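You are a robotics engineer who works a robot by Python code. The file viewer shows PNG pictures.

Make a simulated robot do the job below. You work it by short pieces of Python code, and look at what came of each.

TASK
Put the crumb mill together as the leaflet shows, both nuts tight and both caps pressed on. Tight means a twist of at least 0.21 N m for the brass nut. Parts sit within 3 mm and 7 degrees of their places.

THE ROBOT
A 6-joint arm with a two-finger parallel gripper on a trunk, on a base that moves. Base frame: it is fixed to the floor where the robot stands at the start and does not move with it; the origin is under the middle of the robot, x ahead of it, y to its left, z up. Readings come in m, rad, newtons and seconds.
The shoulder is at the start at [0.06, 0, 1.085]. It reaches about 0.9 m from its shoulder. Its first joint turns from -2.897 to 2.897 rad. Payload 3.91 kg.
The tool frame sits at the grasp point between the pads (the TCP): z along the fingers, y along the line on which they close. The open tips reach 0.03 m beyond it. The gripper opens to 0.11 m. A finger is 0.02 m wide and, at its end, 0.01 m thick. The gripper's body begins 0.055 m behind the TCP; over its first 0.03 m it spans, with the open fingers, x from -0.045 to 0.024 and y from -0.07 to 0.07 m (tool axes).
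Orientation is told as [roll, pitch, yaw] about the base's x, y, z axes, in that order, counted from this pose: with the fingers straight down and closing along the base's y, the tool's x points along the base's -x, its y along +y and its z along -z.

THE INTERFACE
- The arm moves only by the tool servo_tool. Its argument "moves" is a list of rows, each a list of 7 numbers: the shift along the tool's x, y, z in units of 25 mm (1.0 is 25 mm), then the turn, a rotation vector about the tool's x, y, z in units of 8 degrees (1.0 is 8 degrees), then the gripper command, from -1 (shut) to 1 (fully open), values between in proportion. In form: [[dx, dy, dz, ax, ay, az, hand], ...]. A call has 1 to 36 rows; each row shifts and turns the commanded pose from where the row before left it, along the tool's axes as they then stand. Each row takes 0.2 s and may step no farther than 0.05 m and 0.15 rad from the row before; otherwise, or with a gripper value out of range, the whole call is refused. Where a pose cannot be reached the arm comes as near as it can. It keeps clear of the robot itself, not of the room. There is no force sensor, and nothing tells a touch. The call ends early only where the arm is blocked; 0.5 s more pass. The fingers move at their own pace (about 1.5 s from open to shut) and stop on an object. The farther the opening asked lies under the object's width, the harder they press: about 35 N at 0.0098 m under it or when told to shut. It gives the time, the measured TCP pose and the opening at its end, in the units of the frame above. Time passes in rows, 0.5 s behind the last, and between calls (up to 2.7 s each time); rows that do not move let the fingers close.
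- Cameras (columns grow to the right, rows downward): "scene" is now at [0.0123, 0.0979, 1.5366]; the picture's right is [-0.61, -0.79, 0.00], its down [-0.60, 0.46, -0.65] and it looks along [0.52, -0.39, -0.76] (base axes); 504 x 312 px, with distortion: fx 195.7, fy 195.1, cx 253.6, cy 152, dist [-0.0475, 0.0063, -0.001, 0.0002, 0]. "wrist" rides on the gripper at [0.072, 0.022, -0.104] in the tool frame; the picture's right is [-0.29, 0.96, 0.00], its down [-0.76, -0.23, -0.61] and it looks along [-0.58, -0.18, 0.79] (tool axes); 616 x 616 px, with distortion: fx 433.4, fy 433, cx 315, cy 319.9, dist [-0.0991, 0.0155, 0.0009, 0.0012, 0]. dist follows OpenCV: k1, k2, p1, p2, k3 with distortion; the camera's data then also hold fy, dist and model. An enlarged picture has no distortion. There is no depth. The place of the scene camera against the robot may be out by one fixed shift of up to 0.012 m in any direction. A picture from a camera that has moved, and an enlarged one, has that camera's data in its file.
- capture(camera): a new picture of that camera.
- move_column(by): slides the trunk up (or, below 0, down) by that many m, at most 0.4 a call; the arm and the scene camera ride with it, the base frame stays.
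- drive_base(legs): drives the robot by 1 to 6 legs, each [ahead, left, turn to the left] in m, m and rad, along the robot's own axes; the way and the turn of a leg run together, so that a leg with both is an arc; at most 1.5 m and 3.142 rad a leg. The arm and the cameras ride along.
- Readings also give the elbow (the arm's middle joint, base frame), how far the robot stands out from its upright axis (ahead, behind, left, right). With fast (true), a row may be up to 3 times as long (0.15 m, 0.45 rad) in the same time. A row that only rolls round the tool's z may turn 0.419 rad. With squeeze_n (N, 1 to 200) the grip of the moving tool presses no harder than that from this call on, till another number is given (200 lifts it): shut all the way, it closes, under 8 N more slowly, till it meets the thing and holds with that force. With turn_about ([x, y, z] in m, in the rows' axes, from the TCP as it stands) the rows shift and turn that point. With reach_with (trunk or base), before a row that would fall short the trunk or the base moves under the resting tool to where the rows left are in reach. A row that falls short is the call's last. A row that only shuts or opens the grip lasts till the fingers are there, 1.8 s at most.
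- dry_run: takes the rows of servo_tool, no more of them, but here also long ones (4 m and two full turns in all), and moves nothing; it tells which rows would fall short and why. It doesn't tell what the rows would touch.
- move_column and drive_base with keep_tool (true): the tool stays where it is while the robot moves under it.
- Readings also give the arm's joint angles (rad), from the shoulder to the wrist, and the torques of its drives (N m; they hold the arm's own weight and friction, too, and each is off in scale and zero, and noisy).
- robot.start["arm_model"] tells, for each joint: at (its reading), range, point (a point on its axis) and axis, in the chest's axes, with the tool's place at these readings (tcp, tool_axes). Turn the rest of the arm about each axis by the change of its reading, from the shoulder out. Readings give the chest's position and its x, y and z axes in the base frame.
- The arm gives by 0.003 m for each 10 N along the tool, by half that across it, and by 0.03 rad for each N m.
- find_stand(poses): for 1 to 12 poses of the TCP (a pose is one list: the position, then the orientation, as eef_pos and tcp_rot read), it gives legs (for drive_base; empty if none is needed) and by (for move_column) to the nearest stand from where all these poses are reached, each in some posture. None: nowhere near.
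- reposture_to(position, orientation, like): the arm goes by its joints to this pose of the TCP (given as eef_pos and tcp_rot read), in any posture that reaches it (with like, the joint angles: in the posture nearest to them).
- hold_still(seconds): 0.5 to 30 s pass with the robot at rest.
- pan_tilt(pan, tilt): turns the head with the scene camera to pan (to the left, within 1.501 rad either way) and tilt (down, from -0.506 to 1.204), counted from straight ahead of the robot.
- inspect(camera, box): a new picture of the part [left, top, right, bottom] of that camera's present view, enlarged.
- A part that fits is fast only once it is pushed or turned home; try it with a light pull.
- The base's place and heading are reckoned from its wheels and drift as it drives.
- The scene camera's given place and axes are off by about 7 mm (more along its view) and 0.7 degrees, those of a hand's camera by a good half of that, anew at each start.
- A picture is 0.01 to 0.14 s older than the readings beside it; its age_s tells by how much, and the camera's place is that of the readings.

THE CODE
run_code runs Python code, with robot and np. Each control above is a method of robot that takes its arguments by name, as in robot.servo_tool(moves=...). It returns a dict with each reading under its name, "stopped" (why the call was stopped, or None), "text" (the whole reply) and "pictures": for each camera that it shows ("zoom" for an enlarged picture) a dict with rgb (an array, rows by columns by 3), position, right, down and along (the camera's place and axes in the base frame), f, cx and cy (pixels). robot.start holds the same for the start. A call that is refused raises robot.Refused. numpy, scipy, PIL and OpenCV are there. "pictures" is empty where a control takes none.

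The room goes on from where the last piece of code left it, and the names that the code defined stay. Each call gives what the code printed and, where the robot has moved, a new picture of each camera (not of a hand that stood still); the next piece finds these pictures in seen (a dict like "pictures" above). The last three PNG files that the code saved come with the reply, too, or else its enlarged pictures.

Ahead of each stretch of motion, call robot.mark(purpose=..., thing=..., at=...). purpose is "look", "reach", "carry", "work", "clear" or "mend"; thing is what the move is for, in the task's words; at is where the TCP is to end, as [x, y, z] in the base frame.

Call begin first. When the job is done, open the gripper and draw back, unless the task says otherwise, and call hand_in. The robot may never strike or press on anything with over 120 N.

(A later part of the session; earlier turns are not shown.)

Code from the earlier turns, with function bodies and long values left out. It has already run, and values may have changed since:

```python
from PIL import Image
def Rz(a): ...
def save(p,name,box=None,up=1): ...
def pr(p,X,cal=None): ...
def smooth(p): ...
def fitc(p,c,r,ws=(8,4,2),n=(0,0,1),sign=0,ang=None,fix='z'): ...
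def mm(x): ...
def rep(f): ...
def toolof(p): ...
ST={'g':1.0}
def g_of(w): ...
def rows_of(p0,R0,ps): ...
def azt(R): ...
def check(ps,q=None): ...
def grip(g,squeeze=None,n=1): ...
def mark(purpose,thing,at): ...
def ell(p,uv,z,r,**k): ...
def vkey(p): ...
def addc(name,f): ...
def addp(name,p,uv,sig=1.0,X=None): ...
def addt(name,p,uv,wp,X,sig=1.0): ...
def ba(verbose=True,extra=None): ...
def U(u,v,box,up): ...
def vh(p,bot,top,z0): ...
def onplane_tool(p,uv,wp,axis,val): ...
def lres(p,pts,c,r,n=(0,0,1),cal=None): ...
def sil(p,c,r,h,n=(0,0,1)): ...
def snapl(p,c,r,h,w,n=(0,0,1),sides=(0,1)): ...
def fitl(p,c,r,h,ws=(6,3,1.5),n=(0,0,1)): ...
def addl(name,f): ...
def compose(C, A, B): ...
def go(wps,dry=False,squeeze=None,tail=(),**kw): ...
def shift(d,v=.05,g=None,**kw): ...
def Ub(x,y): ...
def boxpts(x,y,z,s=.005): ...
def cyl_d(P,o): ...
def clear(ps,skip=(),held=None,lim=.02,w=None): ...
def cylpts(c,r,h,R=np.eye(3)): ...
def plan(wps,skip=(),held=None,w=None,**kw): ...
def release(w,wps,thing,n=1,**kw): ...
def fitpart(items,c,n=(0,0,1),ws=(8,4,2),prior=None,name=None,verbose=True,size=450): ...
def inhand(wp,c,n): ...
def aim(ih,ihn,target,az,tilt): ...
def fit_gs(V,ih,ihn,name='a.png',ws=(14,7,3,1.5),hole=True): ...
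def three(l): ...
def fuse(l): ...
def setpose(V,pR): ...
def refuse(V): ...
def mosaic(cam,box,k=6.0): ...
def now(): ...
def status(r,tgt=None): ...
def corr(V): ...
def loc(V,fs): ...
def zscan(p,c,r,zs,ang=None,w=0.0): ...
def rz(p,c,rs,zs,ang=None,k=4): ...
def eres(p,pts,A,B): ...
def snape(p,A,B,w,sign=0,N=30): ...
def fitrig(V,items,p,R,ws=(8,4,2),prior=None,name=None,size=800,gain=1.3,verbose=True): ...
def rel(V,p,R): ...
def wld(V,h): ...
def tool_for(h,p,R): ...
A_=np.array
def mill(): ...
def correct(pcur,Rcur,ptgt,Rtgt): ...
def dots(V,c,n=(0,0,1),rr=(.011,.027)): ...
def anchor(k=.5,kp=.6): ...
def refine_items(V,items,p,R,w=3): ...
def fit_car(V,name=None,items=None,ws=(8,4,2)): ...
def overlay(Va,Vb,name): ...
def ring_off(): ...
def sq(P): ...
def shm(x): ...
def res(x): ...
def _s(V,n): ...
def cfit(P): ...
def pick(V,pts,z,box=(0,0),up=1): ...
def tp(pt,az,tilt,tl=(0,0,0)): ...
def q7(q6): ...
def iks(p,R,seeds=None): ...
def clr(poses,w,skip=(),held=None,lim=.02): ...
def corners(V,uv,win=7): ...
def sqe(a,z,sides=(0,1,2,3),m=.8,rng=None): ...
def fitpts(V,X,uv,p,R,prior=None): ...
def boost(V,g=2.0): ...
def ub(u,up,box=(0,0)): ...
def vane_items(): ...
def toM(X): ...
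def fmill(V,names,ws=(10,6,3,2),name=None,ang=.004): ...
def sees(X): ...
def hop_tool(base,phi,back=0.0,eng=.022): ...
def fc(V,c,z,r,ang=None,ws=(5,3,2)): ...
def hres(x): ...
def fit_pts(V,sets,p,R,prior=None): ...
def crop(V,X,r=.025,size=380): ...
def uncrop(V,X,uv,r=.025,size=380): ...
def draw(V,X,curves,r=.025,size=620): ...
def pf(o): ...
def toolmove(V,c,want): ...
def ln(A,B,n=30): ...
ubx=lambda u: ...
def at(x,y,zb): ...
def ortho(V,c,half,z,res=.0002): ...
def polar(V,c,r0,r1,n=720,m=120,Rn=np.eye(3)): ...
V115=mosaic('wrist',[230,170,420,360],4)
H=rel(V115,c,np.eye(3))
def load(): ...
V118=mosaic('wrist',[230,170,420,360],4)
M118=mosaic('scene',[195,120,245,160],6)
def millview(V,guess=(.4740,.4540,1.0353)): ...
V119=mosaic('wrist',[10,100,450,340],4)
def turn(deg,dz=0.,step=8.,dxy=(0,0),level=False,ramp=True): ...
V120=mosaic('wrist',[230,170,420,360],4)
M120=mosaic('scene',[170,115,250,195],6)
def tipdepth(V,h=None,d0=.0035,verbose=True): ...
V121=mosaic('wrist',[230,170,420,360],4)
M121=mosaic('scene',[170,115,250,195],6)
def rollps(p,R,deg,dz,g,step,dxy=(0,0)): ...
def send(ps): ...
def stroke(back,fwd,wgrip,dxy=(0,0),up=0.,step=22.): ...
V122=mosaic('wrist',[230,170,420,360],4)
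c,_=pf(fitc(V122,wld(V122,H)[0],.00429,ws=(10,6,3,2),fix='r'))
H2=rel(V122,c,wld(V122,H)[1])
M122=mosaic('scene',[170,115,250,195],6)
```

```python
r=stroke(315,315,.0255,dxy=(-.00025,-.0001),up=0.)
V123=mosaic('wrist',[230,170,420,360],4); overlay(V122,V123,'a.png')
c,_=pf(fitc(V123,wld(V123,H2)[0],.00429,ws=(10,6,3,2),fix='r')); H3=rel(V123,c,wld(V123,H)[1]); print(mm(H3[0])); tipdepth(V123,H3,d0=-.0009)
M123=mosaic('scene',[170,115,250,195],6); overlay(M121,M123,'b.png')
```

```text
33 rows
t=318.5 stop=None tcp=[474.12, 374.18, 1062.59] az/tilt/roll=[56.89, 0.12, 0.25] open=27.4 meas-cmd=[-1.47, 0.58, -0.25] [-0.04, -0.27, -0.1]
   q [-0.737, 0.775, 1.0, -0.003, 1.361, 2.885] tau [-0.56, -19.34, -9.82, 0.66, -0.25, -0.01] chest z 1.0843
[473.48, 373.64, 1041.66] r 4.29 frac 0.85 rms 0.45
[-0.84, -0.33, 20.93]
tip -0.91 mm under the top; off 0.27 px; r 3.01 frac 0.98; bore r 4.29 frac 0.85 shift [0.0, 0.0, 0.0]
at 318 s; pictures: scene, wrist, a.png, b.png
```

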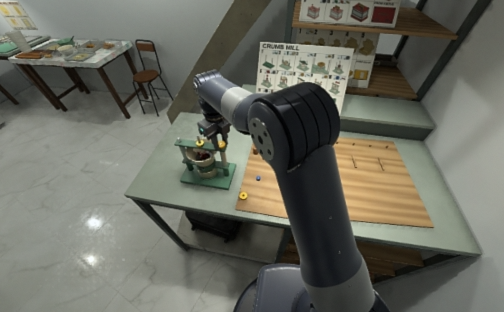

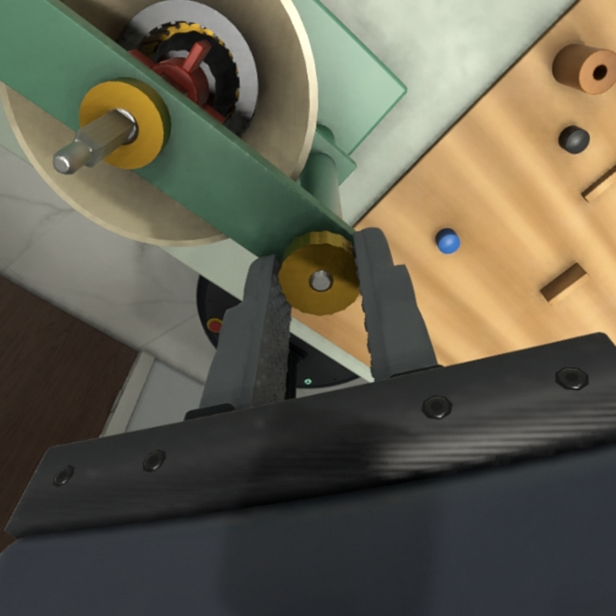

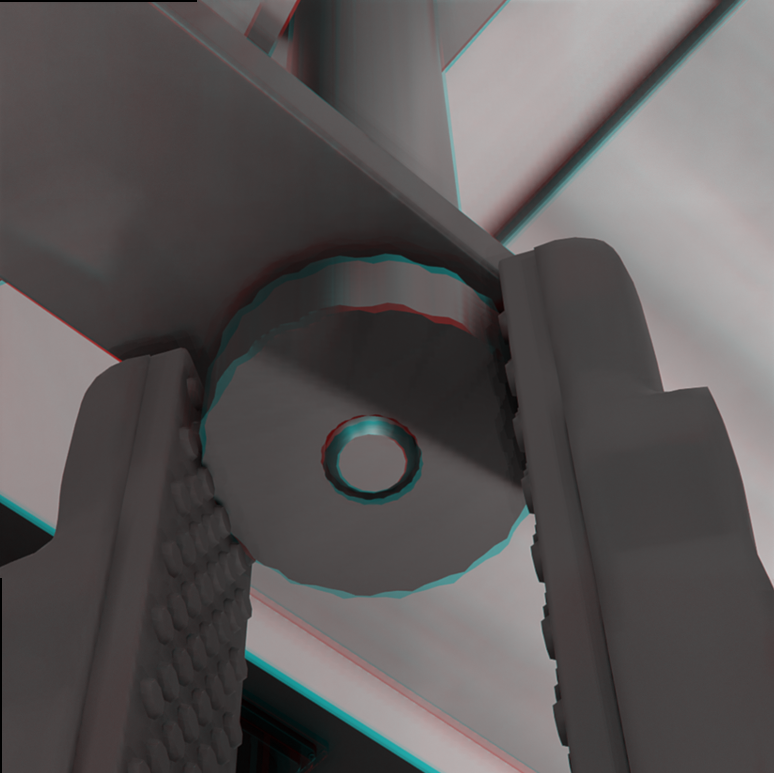

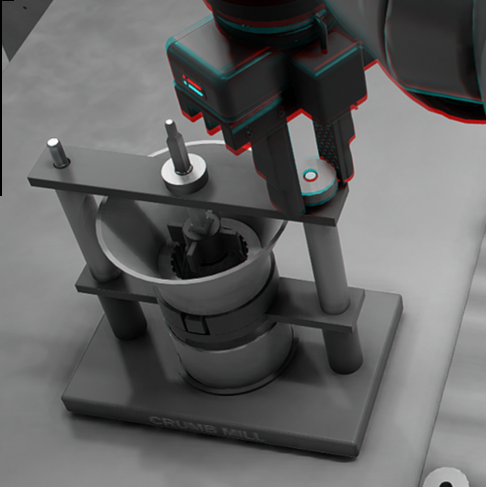

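```python
def t6(): return ST['r']['joint torques'][6]
r=stroke(315,45,.0255,dxy=(0,0),up=-.0002,step=15)
tot=45
while abs(t6())<.07 and ST['r']['opening']<.0281 and tot<315:
    p,R=ST['C']; send(rollps(p,R,45,45/360*.00125,ST['g'],16)); tot+=45
print('turned',tot,'torque',t6())
V124=mosaic('wrist',[230,170,420,360],4); save(V124,'a.png')
c,_=pf(fitc(V124,wld(V124,H3)[0],.00429,ws=(10,6,3,2),fix='r')); H4=rel(V124,c,wld(V124,H)[1]); print(mm(H4[0])); tipdepth(V124,H4,d0=-.0009-tot/360*.00125)
M124=mosaic('scene',[170,115,250,195],6); overlay(M121,M124,'b.png')
```

```text
21 rows
t=323.9 stop=None tcp=[473.67, 374.67, 1061.5] az/tilt/roll=[326.86, -0.01, 0.13] open=27.4 meas-cmd=[-1.91, 1.07, -0.98] [-0.1, 0.08, -0.14]
   q [-0.737, 0.778, 0.997, 0.0, 1.368, -1.827] tau [1.38, -18.94, -9.55, -0.18, 0.23, 0.04] chest z 1.0843
t=325.0 stop=None tcp=[474.51, 374.58, 1062.12] az/tilt/roll=[281.88, -0.02, -0.27] open=27.4 meas-cmd=[-1.08, 0.98, -0.21] [0.07, -0.26, -0.11]
   q [-0.735, 0.775, 1.0, -0.002, 1.36, -1.042] tau [2.52, -19.59, -8.74, -0.65, 0.61, 0.02] chest z 1.0843
t=326.1 stop=None tcp=[474.76, 375.08, 1062.06] az/tilt/roll=[236.78, -0.17, -0.01] open=27.4 meas-cmd=[-0.83, 1.49, -0.11] [0.14, -0.1, -0.21]
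   q [-0.735, 0.777, 0.998, 0.002, 1.361, -0.257] tau [1.92, -19.61, -7.46, -0.2, 1.04, -0.01] chest z 1.0843
t=327.2 stop=None tcp=[474.9, 374.54, 1061.71] az/tilt/roll=[191.79, -0.47, -0.11] open=27.4 meas-cmd=[-0.69, 0.95, -0.3] [-0.01, -0.48, -0.2]
   q [-0.737, 0.775, 1.002, -0.005, 1.356, 0.531] tau [0.32, -18.98, -7.8, 0.16, 0.59, 0.03] chest z 1.0844
t=328.3 stop=None tcp=[474.8, 374.34, 1060.74] az/tilt/roll=[146.7, -0.33, 0.16] open=27.4 meas-cmd=[-0.79, 0.75, -1.12] [-0.05, -0.36, -0.29]
   q [-0.737, 0.777, 1.002, -0.005, 1.358, 1.319] tau [-1.21, -17.91, -8.46, 0.71, 0.41, 0.09] chest z 1.0843
turned 225 torque 0.09
[475.0, 374.05, 1041.1] r 4.29 frac 0.82 rms 0.41
[-0.21, -0.19, 19.64]
tip -1.77 mm under the top; off 0.37 px; r 3.00 frac 1.00; bore r 4.29 frac 0.82 shift [-0.0, -0.0, 0.0]
at 328 s; pictures: scene, wrist, a.png, b.png
```

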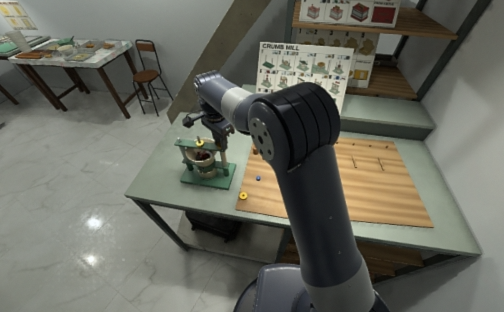

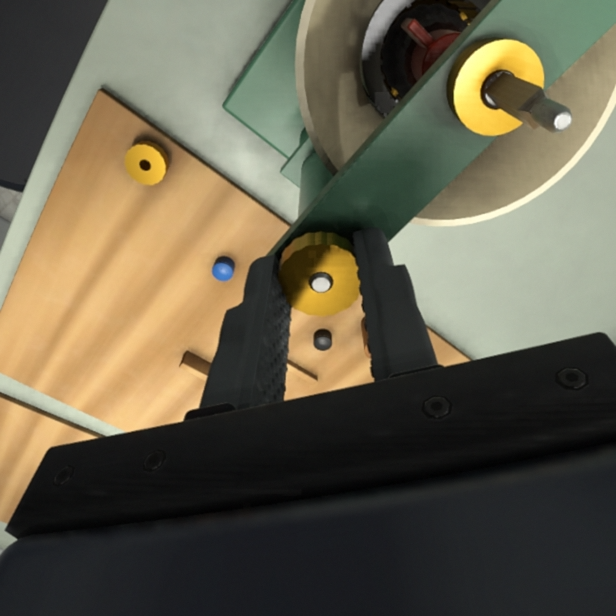

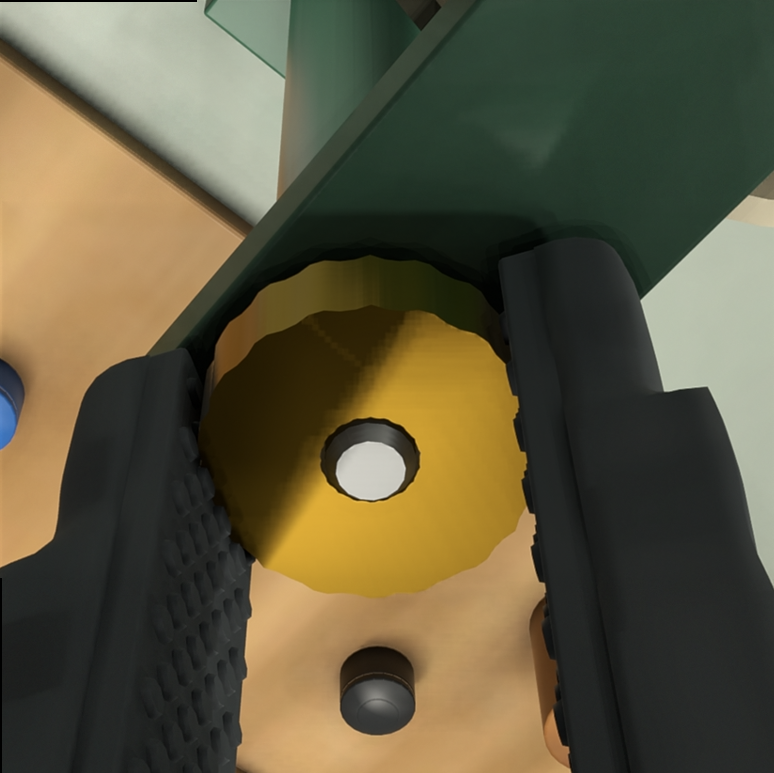

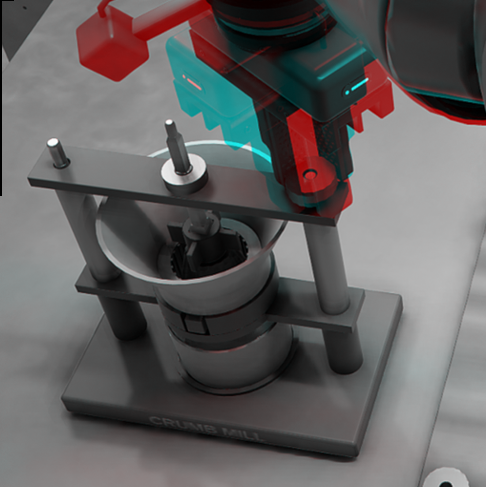

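```python
p,R=ST['C']; gf=g_of(.016)
send([(p,R,gf)]+rollps(p,R,14,0,gf,7)); tot+=14
print(t6())
V125=mosaic('wrist',[230,170,420,360],4); overlay(V124,V125,'a.png')
```

```text
t=329.5 stop=None tcp=[474.45, 374.1, 1060.65] az/tilt/roll=[132.77, -0.33, 0.21] open=27.1 meas-cmd=[-1.14, 0.51, -1.21] [-0.1, -0.37, -0.23]
   q [-0.737, 0.775, 1.004, -0.005, 1.358, 1.562] tau [-0.32, -19.42, -8.45, 0.98, 0.24, 0.0] chest z 1.0843
0.0
at 329 s; pictures: scene, wrist, a.png
```

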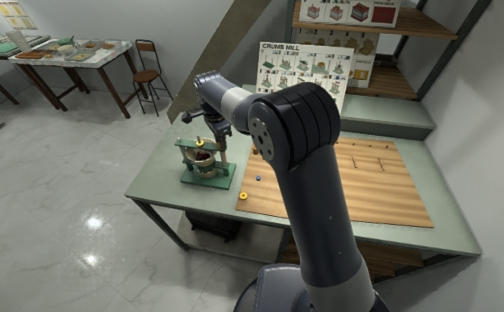

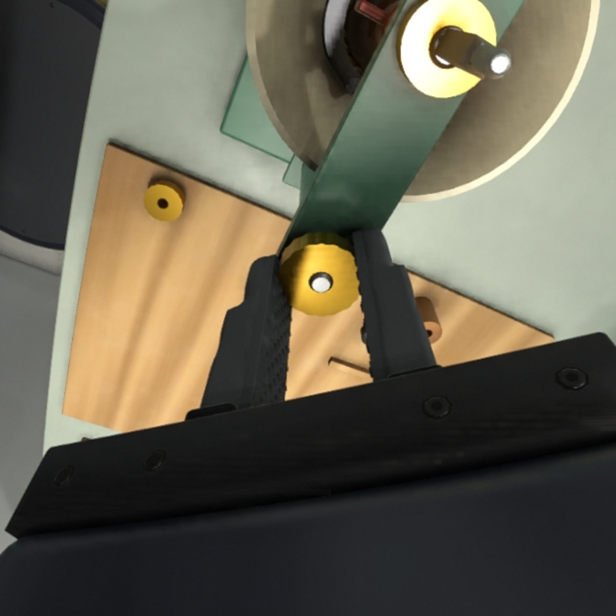

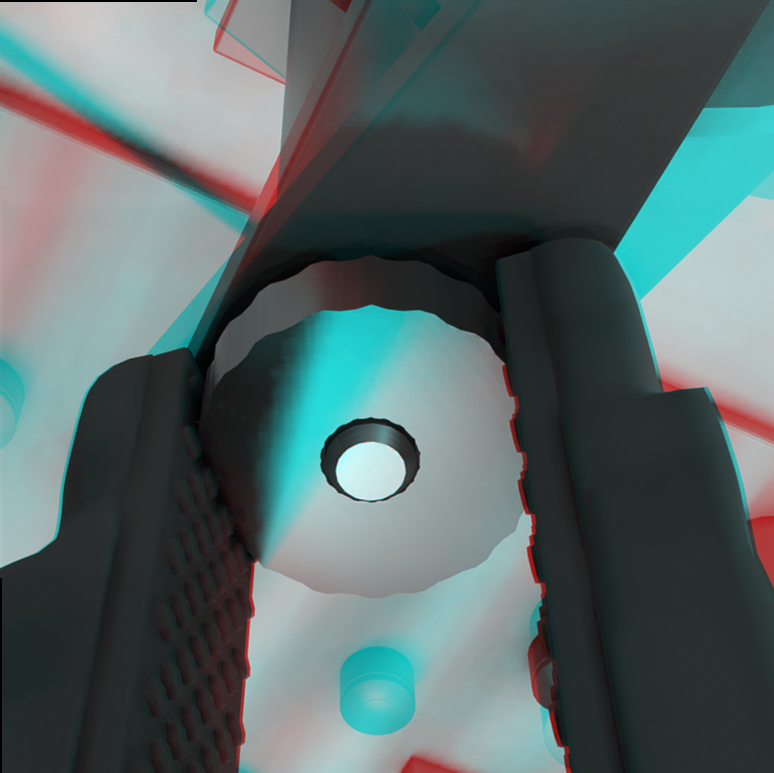

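```python
n=0
while abs(t6())<.12 and n<5:
    p,R=ST['C']; send(rollps(p,R,15,.00005,gf,7.5)); tot+=15; n+=1
print('turned',tot,'torque',t6())
V126=mosaic('wrist',[230,170,420,360],4); overlay(V125,V126,'a.png')
tipdepth(V126,H4,d0=-.0009-tot/360*.00125)
M126=mosaic('scene',[170,115,250,195],6); overlay(M121,M126,'b.png')
```

```text
t=330.2 stop=None tcp=[474.82, 373.99, 1061.0] az/tilt/roll=[117.83, -0.08, 0.31] open=27.1 meas-cmd=[-0.77, 0.4, -0.8] [0.07, -0.31, -0.17]
   q [-0.735, 0.773, 1.005, -0.002, 1.356, 1.82] tau [-0.05, -19.88, -8.15, 0.28, 0.56, 0.04] chest z 1.0843
t=330.9 stop=None tcp=[475.04, 373.75, 1060.61] az/tilt/roll=[102.73, -0.05, 0.25] open=27.1 meas-cmd=[-0.55, 0.16, -1.15] [0.0, -0.25, -0.27]
   q [-0.735, 0.775, 1.005, -0.003, 1.356, 2.086] tau [-0.09, -19.42, -8.55, 0.28, 0.79, 0.01] chest z 1.0843
t=331.6 stop=None tcp=[474.25, 374.23, 1060.93] az/tilt/roll=[87.99, -0.09, 0.29] open=27.1 meas-cmd=[-1.34, 0.64, -0.78] [-0.1, -0.29, -0.01]
   q [-0.737, 0.775, 1.004, -0.005, 1.358, 2.342] tau [-0.1, -19.15, -8.74, 0.29, 0.86, 0.06] chest z 1.0843
t=332.3 stop=None tcp=[474.56, 373.98, 1060.55] az/tilt/roll=[73.05, 0.05, 0.26] open=27.1 meas-cmd=[-1.03, 0.38, -1.11] [-0.03, -0.26, 0.06]
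   q [-0.737, 0.775, 1.005, -0.003, 1.358, 2.604] tau [-0.61, -19.75, -8.66, 0.79, 0.18, 0.06] chest z 1.0843
t=333.0 stop=None tcp=[474.14, 374.09, 1060.83] az/tilt/roll=[57.78, 0.0, 0.23] open=27.1 meas-cmd=[-1.45, 0.5, -0.78] [-0.12, -0.19, -0.22]
   q [-0.737, 0.777, 1.002, -0.003, 1.36, 2.871] tau [-1.17, -18.68, -9.89, 0.54, -0.26, 0.06] chest z 1.0843
turned 314 torque 0.06
tip -2.04 mm under the top; off 0.46 px; r 2.98 frac 0.99; bore r 4.31 frac 0.88 shift [-0.01, -0.0, 0.0]
at 333 s; pictures: scene, wrist, a.png, b.png
```

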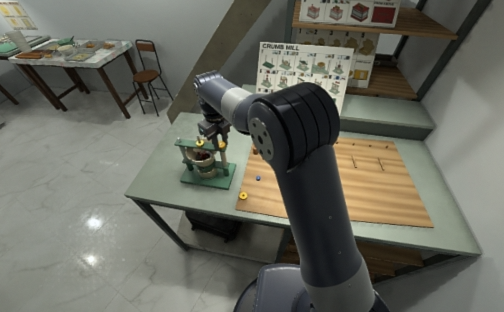

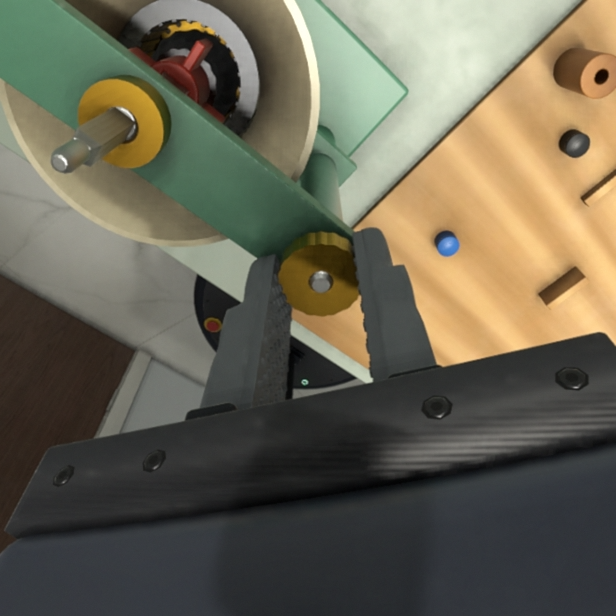

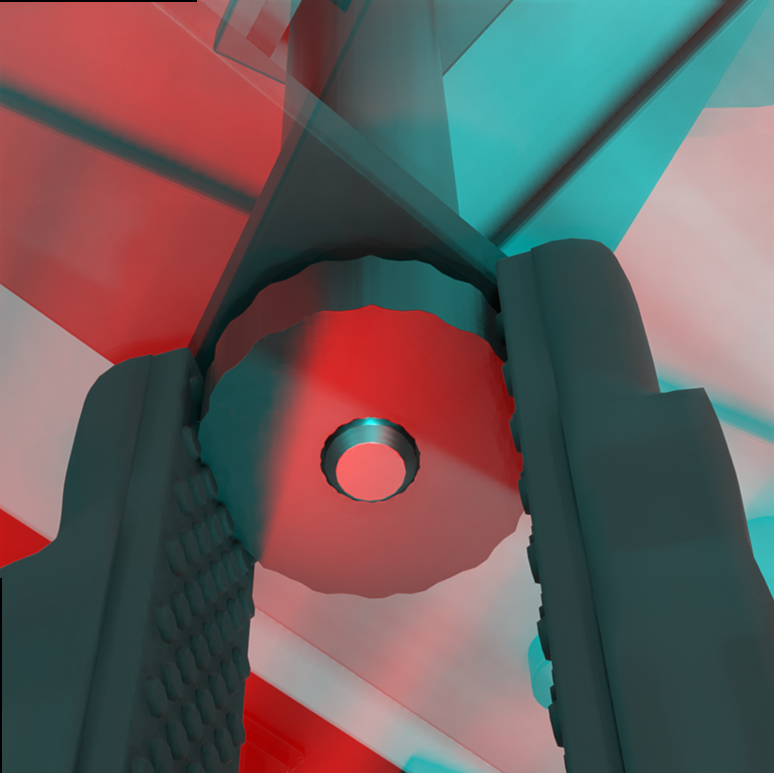

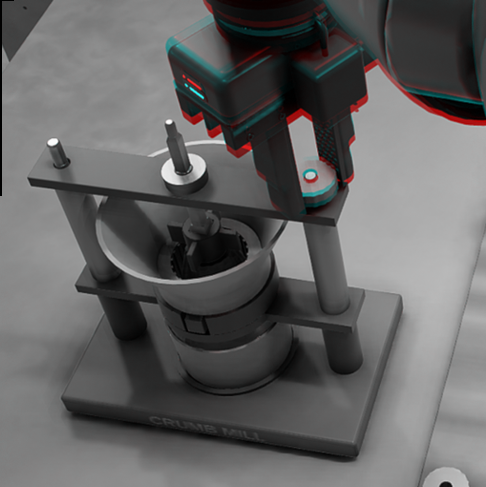

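```python
r=stroke(315,16,.016,dxy=(0,0),up=.0003,step=8); tot=16
n=0
while abs(t6())<.13 and n<8:
    p,R=ST['C']; send(rollps(p,R,16,.00005,gf,8)); tot+=16; n+=1
print('turned',tot,'torque',t6())
V127=mosaic('wrist',[230,170,420,360],4); save(V127,'a.png')
c,_=pf(fitc(V127,wld(V127,H4)[0],.00429,ws=(10,6,3,2),fix='r')); H5=rel(V127,c,wld(V127,H)[1]); print(mm(H5[0]))
tipdepth(V127,H5,d0=-.002-tot/360*.00125)
M127=mosaic('scene',[170,115,250,195],6); overlay(M121,M127,'b.png')
```

```text
19 rows
t=338.5 stop=None tcp=[473.67, 374.13, 1061.02] az/tilt/roll=[356.93, 0.17, 0.12] open=27.1 meas-cmd=[-1.92, 0.54, -0.83] [-0.13, -0.16, -0.07]
   q [-0.737, 0.775, 1.005, -0.002, 1.36, -2.351] tau [0.87, -22.91, -11.76, -0.18, -0.07, -0.04] chest z 1.0843
t=339.3 stop=None tcp=[473.96, 374.38, 1060.87] az/tilt/roll=[341.13, 0.14, 0.08] open=27.1 meas-cmd=[-1.63, 0.78, -0.93] [-0.12, -0.1, 0.14]
   q [-0.737, 0.777, 1.002, -0.002, 1.361, -2.075] tau [1.51, -22.16, -12.76, -0.37, 0.16, 0.05] chest z 1.0843
t=340.0 stop=None tcp=[474.07, 376.08, 1060.48] az/tilt/roll=[325.04, 0.12, 0.03] open=27.1 meas-cmd=[-1.52, 2.48, -1.27] [-0.1, -0.08, 0.05]
   q [-0.737, 0.777, 1.002, -0.002, 1.361, -1.796] tau [2.82, -22.57, -11.99, -0.82, 0.49, 0.04] chest z 1.0843
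t=340.7 stop=None tcp=[474.67, 375.78, 1060.58] az/tilt/roll=[309.28, 0.13, 0.05] open=27.1 meas-cmd=[-0.92, 2.18, -1.12] [-0.13, -0.05, 0.28]
   q [-0.737, 0.778, 1.0, -0.002, 1.363, -1.52] tau [3.01, -21.96, -12.0, -0.85, 0.62, 0.07] chest z 1.0843
t=341.4 stop=None tcp=[474.45, 375.82, 1059.98] az/tilt/roll=[293.06, 0.14, 0.09] open=27.1 meas-cmd=[-1.14, 2.22, -1.68] [-0.17, 0.03, 0.06]
   q [-0.737, 0.78, 0.997, 0.0, 1.365, -1.237] tau [2.84, -21.28, -10.41, -0.73, 0.6, 0.03] chest z 1.0844
t=342.1 stop=None tcp=[475.05, 375.48, 1060.12] az/tilt/roll=[277.13, 0.15, 0.05] open=27.1 meas-cmd=[-0.54, 1.88, -1.48] [-0.15, 0.03, 0.14]
   q [-0.735, 0.78, 0.997, 0.0, 1.365, -0.96] tau [2.88, -22.22, -11.63, -0.72, 0.52, 0.06] chest z 1.0843
t=342.8 stop=None tcp=[475.43, 375.49, 1060.34] az/tilt/roll=[260.91, -0.06, -0.14] open=27.1 meas-cmd=[-0.15, 1.89, -1.21] [0.04, -0.14, -0.08]
   q [-0.735, 0.777, 1.0, 0.0, 1.36, -0.677] tau [2.05, -22.61, -10.28, -0.44, 1.08, -0.04] chest z 1.0843
t=343.6 stop=None tcp=[475.84, 375.23, 1060.85] az/tilt/roll=[245.05, -0.01, -0.16] open=27.1 meas-cmd=[0.25, 1.63, -0.66] [-0.06, -0.15, 0.06]
   q [-0.737, 0.777, 1.0, -0.002, 1.36, -0.4] tau [-0.15, -22.48, -10.53, 0.3, 1.32, 0.11] chest z 1.0842
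t=344.4 stop=None tcp=[476.17, 375.2, 1060.42] az/tilt/roll=[228.97, -0.2, -0.15] open=27.1 meas-cmd=[0.58, 1.6, -1.03] [0.05, -0.24, -0.02]
   q [-0.735, 0.777, 1.0, -0.002, 1.358, -0.119] tau [2.13, -21.11, -10.08, -0.09, 1.12, 0.07] chest z 1.0842
turned 144 torque 0.07
[475.48, 374.36, 1042.27] r 4.29 frac 0.78 rms 0.48
[1.15, 0.02, 18.15]
tip -2.42 mm under the top; off 0.10 px; r 2.95 frac 1.00; bore r 4.29 frac 0.78 shift [-0.0, -0.0, 0.0]
at 344 s; pictures: scene, wrist, a.png, b.png
```

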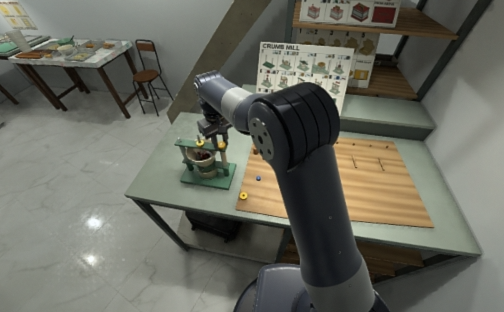

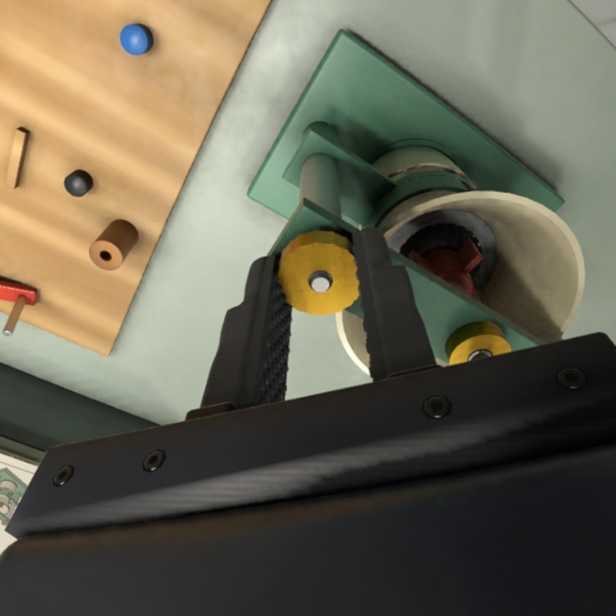

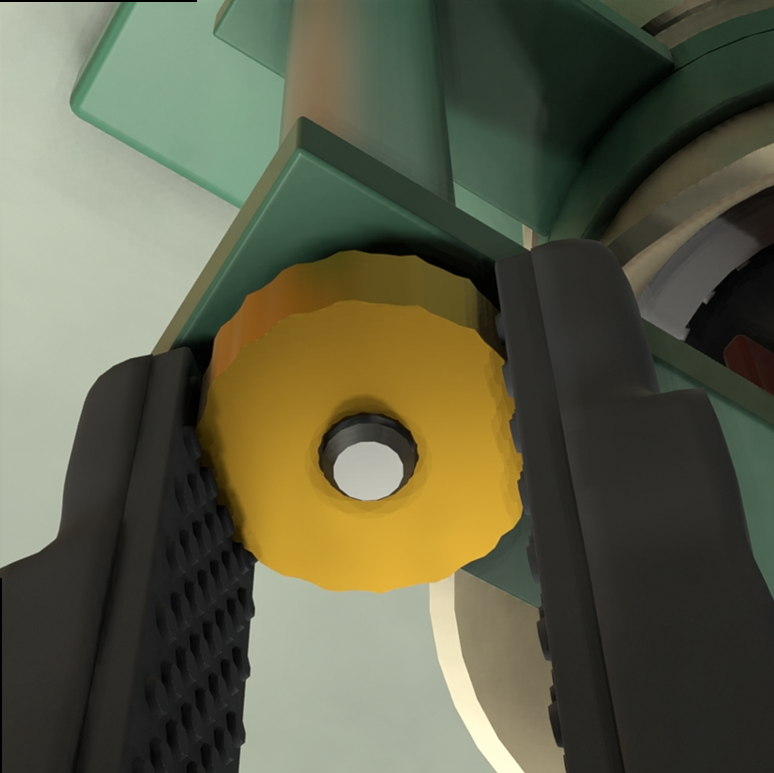

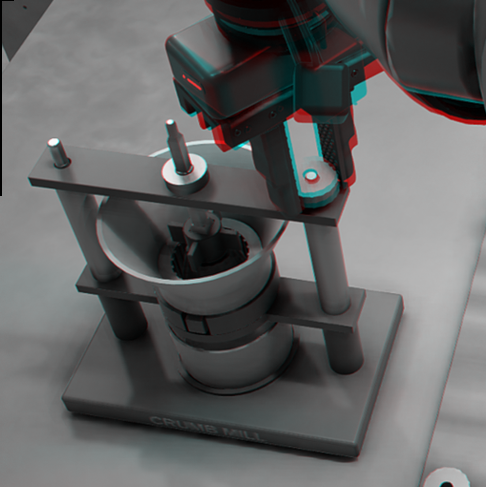

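```python
overlay(M121,M127,'b.png'); save(np.array(Image.open('b.png')),'b.png',up=3)
Image.fromarray(np.hstack([crop(M_,[.4756,.3749,1.034],.03,900) for M_ in (M118,M127)])).save('a.png')
V127f=mosaic('wrist',[200,10,600,380],4)
cb=None
pb,Rb_=fitrig(V127f,[('e',A_([-.094,.015,-.0074]),A_([-.03,.015,-.0074]),0),('e',A_([-.096,-.013,-.0074]),A_([-.096,.013,-.0074]),0),('e',A_([-.096,-.013,-.0003]),A_([-.096,.013,-.0003]),0),('c',A_([0,0,.009]),.01293,0,np.linspace(30,150,30))],A_([.4746,.4542,1.0255]),Rz(90.65),ws=(12,8,4,3,2),prior=[.002,.002,.002]+[.003]*3,name='c.png',size=1400)[:2]
```

```text
rig [476.03, 454.27, 1025.92] yaw 90.09 lean [ 0.19 -0.25] [(26, 0.96, 0.2), (30, 1.0, -0.1), (27, 1.0, 0.1), (25, 1.0, -0.1)]
at 344 s; pictures: b.png, a.png, c.png
```

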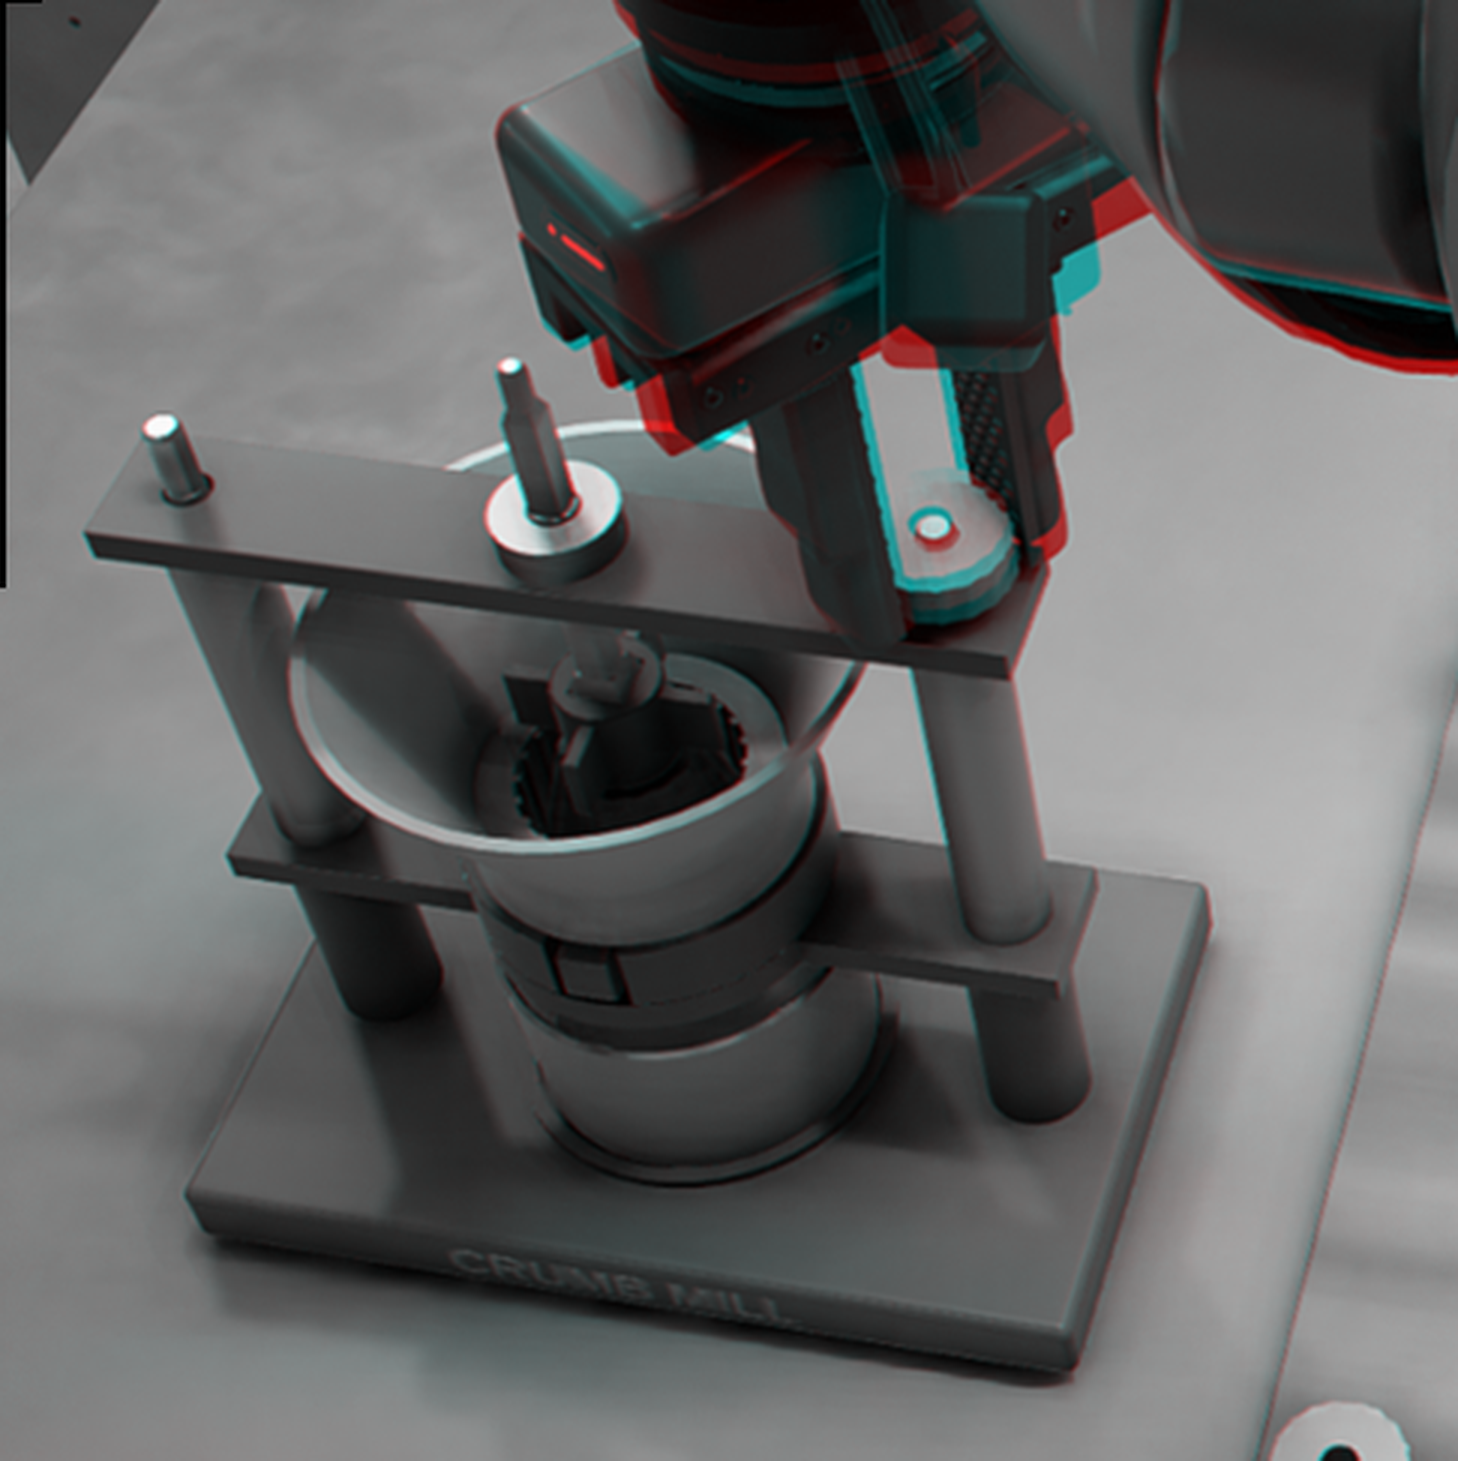

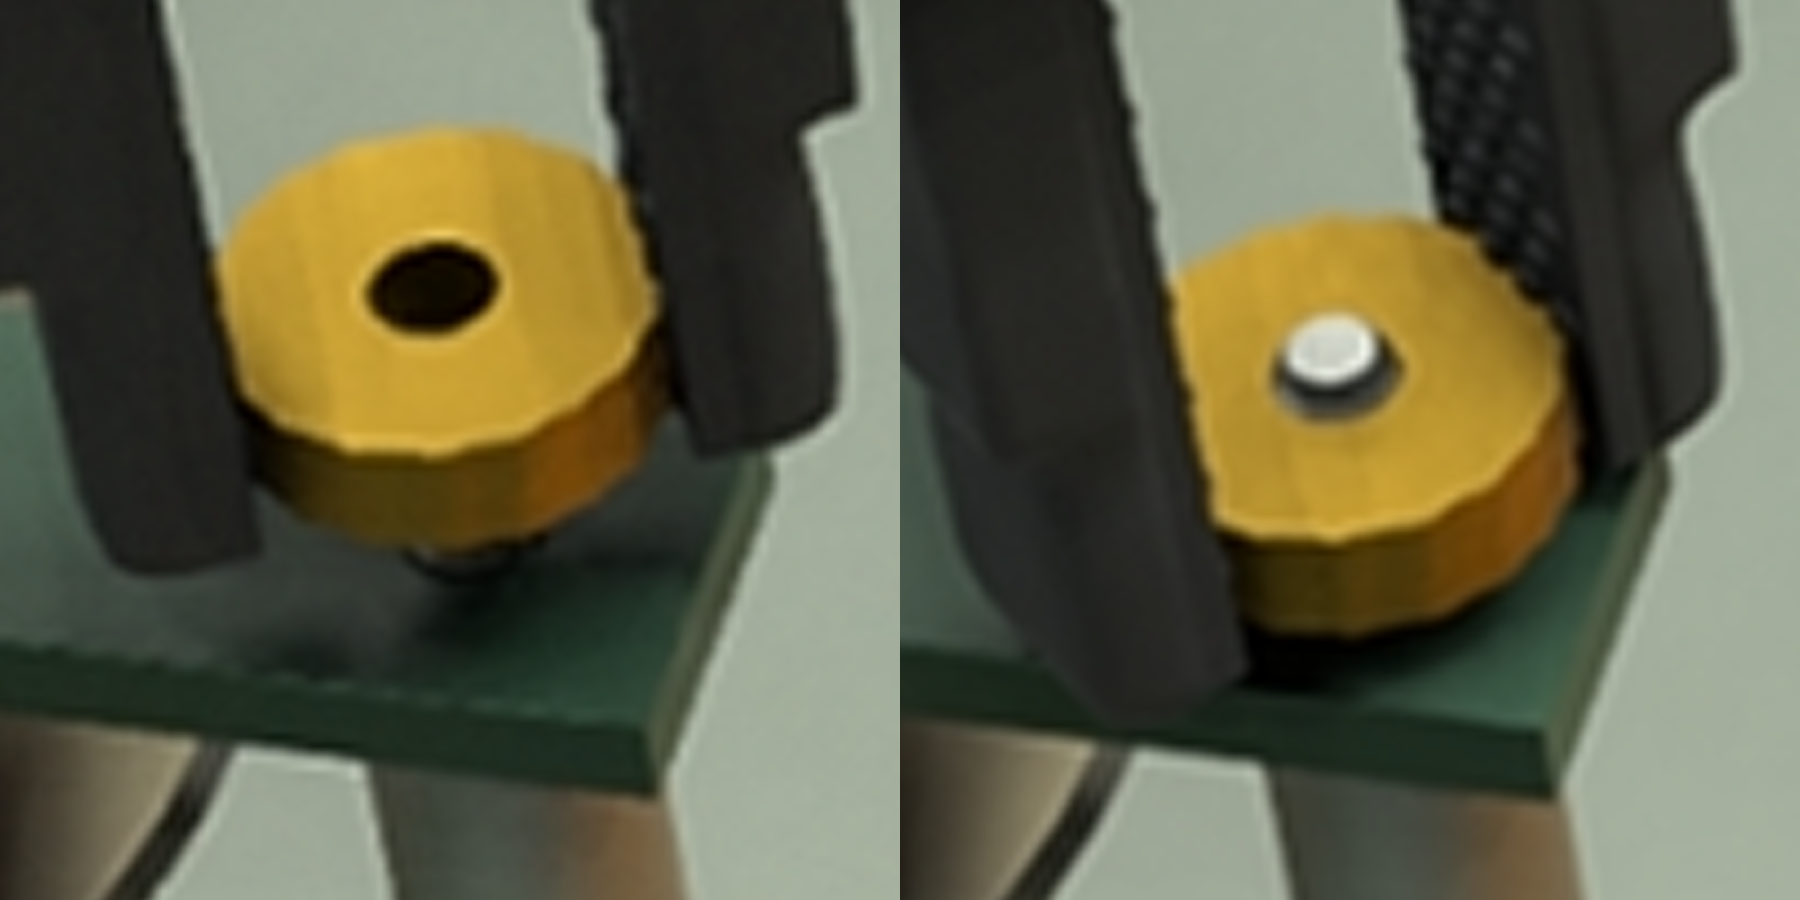

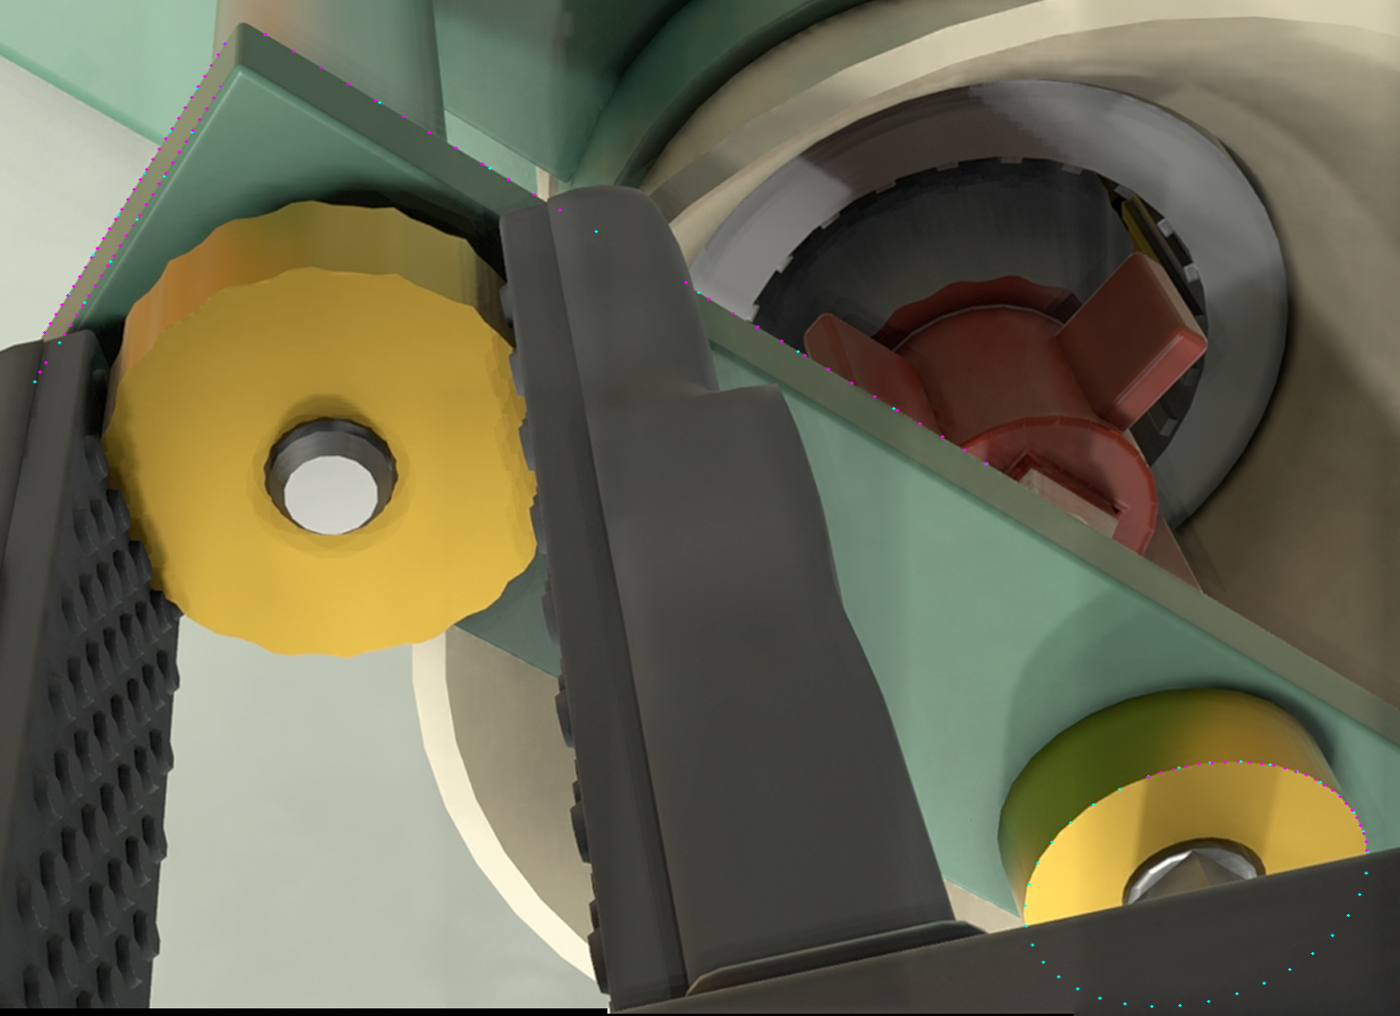

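```python
n=0; T6=[]
while abs(t6())<.15 and n<10:
    p,R=ST['C']; send(rollps(p,R,17,.0009 if n<2 else .00006,gf,8.5)); tot+=17; n+=1; T6.append(t6())
print('turned',tot,'torque',T6)
V128=mosaic('wrist',[230,170,420,360],4); overlay(V127,V128,'a.png')
tipdepth(V128,H5,d0=-.002-tot/360*.00125)
M128=mosaic('scene',[170,115,250,195],6); overlay(M121,M128,'b.png'); save(np.array(Image.open('b.png')),'b.png',up=2)
```

```text
t=345.1 stop=None tcp=[475.67, 374.9, 1060.49] az/tilt/roll=[212.11, -0.24, -0.12] open=27.1 meas-cmd=[0.08, 1.3, -0.06] [0.02, -0.27, 0.11]
   q [-0.737, 0.777, 1.0, -0.002, 1.358, 0.176] tau [-0.4, -21.79, -9.17, 0.42, 1.12, 0.13] chest z 1.0842
t=345.8 stop=None tcp=[475.56, 374.96, 1060.65] az/tilt/roll=[195.18, -0.44, -0.07] open=27.1 meas-cmd=[-0.03, 1.37, 0.99] [0.04, -0.44, 0.19]
   q [-0.737, 0.777, 1.004, -0.005, 1.354, 0.473] tau [-0.32, -20.27, -8.61, 0.42, 0.95, 0.07] chest z 1.0842
t=346.5 stop=None tcp=[475.97, 374.71, 1059.9] az/tilt/roll=[178.36, -0.48, -0.1] open=27.1 meas-cmd=[0.39, 1.12, 0.31] [-0.11, -0.48, 0.37]
   q [-0.737, 0.777, 1.004, -0.007, 1.354, 0.766] tau [-0.01, -20.57, -8.69, 0.45, 0.91, 0.14] chest z 1.0842
t=347.2 stop=None tcp=[475.47, 374.8, 1060.38] az/tilt/roll=[161.46, -0.35, 0.1] open=27.1 meas-cmd=[-0.12, 1.21, 0.85] [-0.02, -0.37, 0.47]
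   q [-0.735, 0.777, 1.002, -0.003, 1.356, 1.059] tau [0.63, -20.51, -8.95, 0.19, 0.43, 0.13] chest z 1.0856
t=347.9 stop=None tcp=[475.23, 373.95, 1060.41] az/tilt/roll=[144.36, -0.31, 0.06] open=27.1 meas-cmd=[-0.36, 0.35, 0.94] [-0.14, -0.29, 0.36]
   q [-0.735, 0.778, 1.002, -0.005, 1.358, 1.358] tau [-0.69, -19.93, -10.23, 0.76, 0.47, 0.18] chest z 1.0855
turned 229 torque [0.13, 0.07, 0.14, 0.13, 0.18]
tip -2.62 mm under the top; off 0.03 px; r 2.95 frac 1.00; bore r 4.28 frac 0.77 shift [0.05, -0.0, 0.0]
at 348 s; pictures: scene, wrist, a.png, b.png
```

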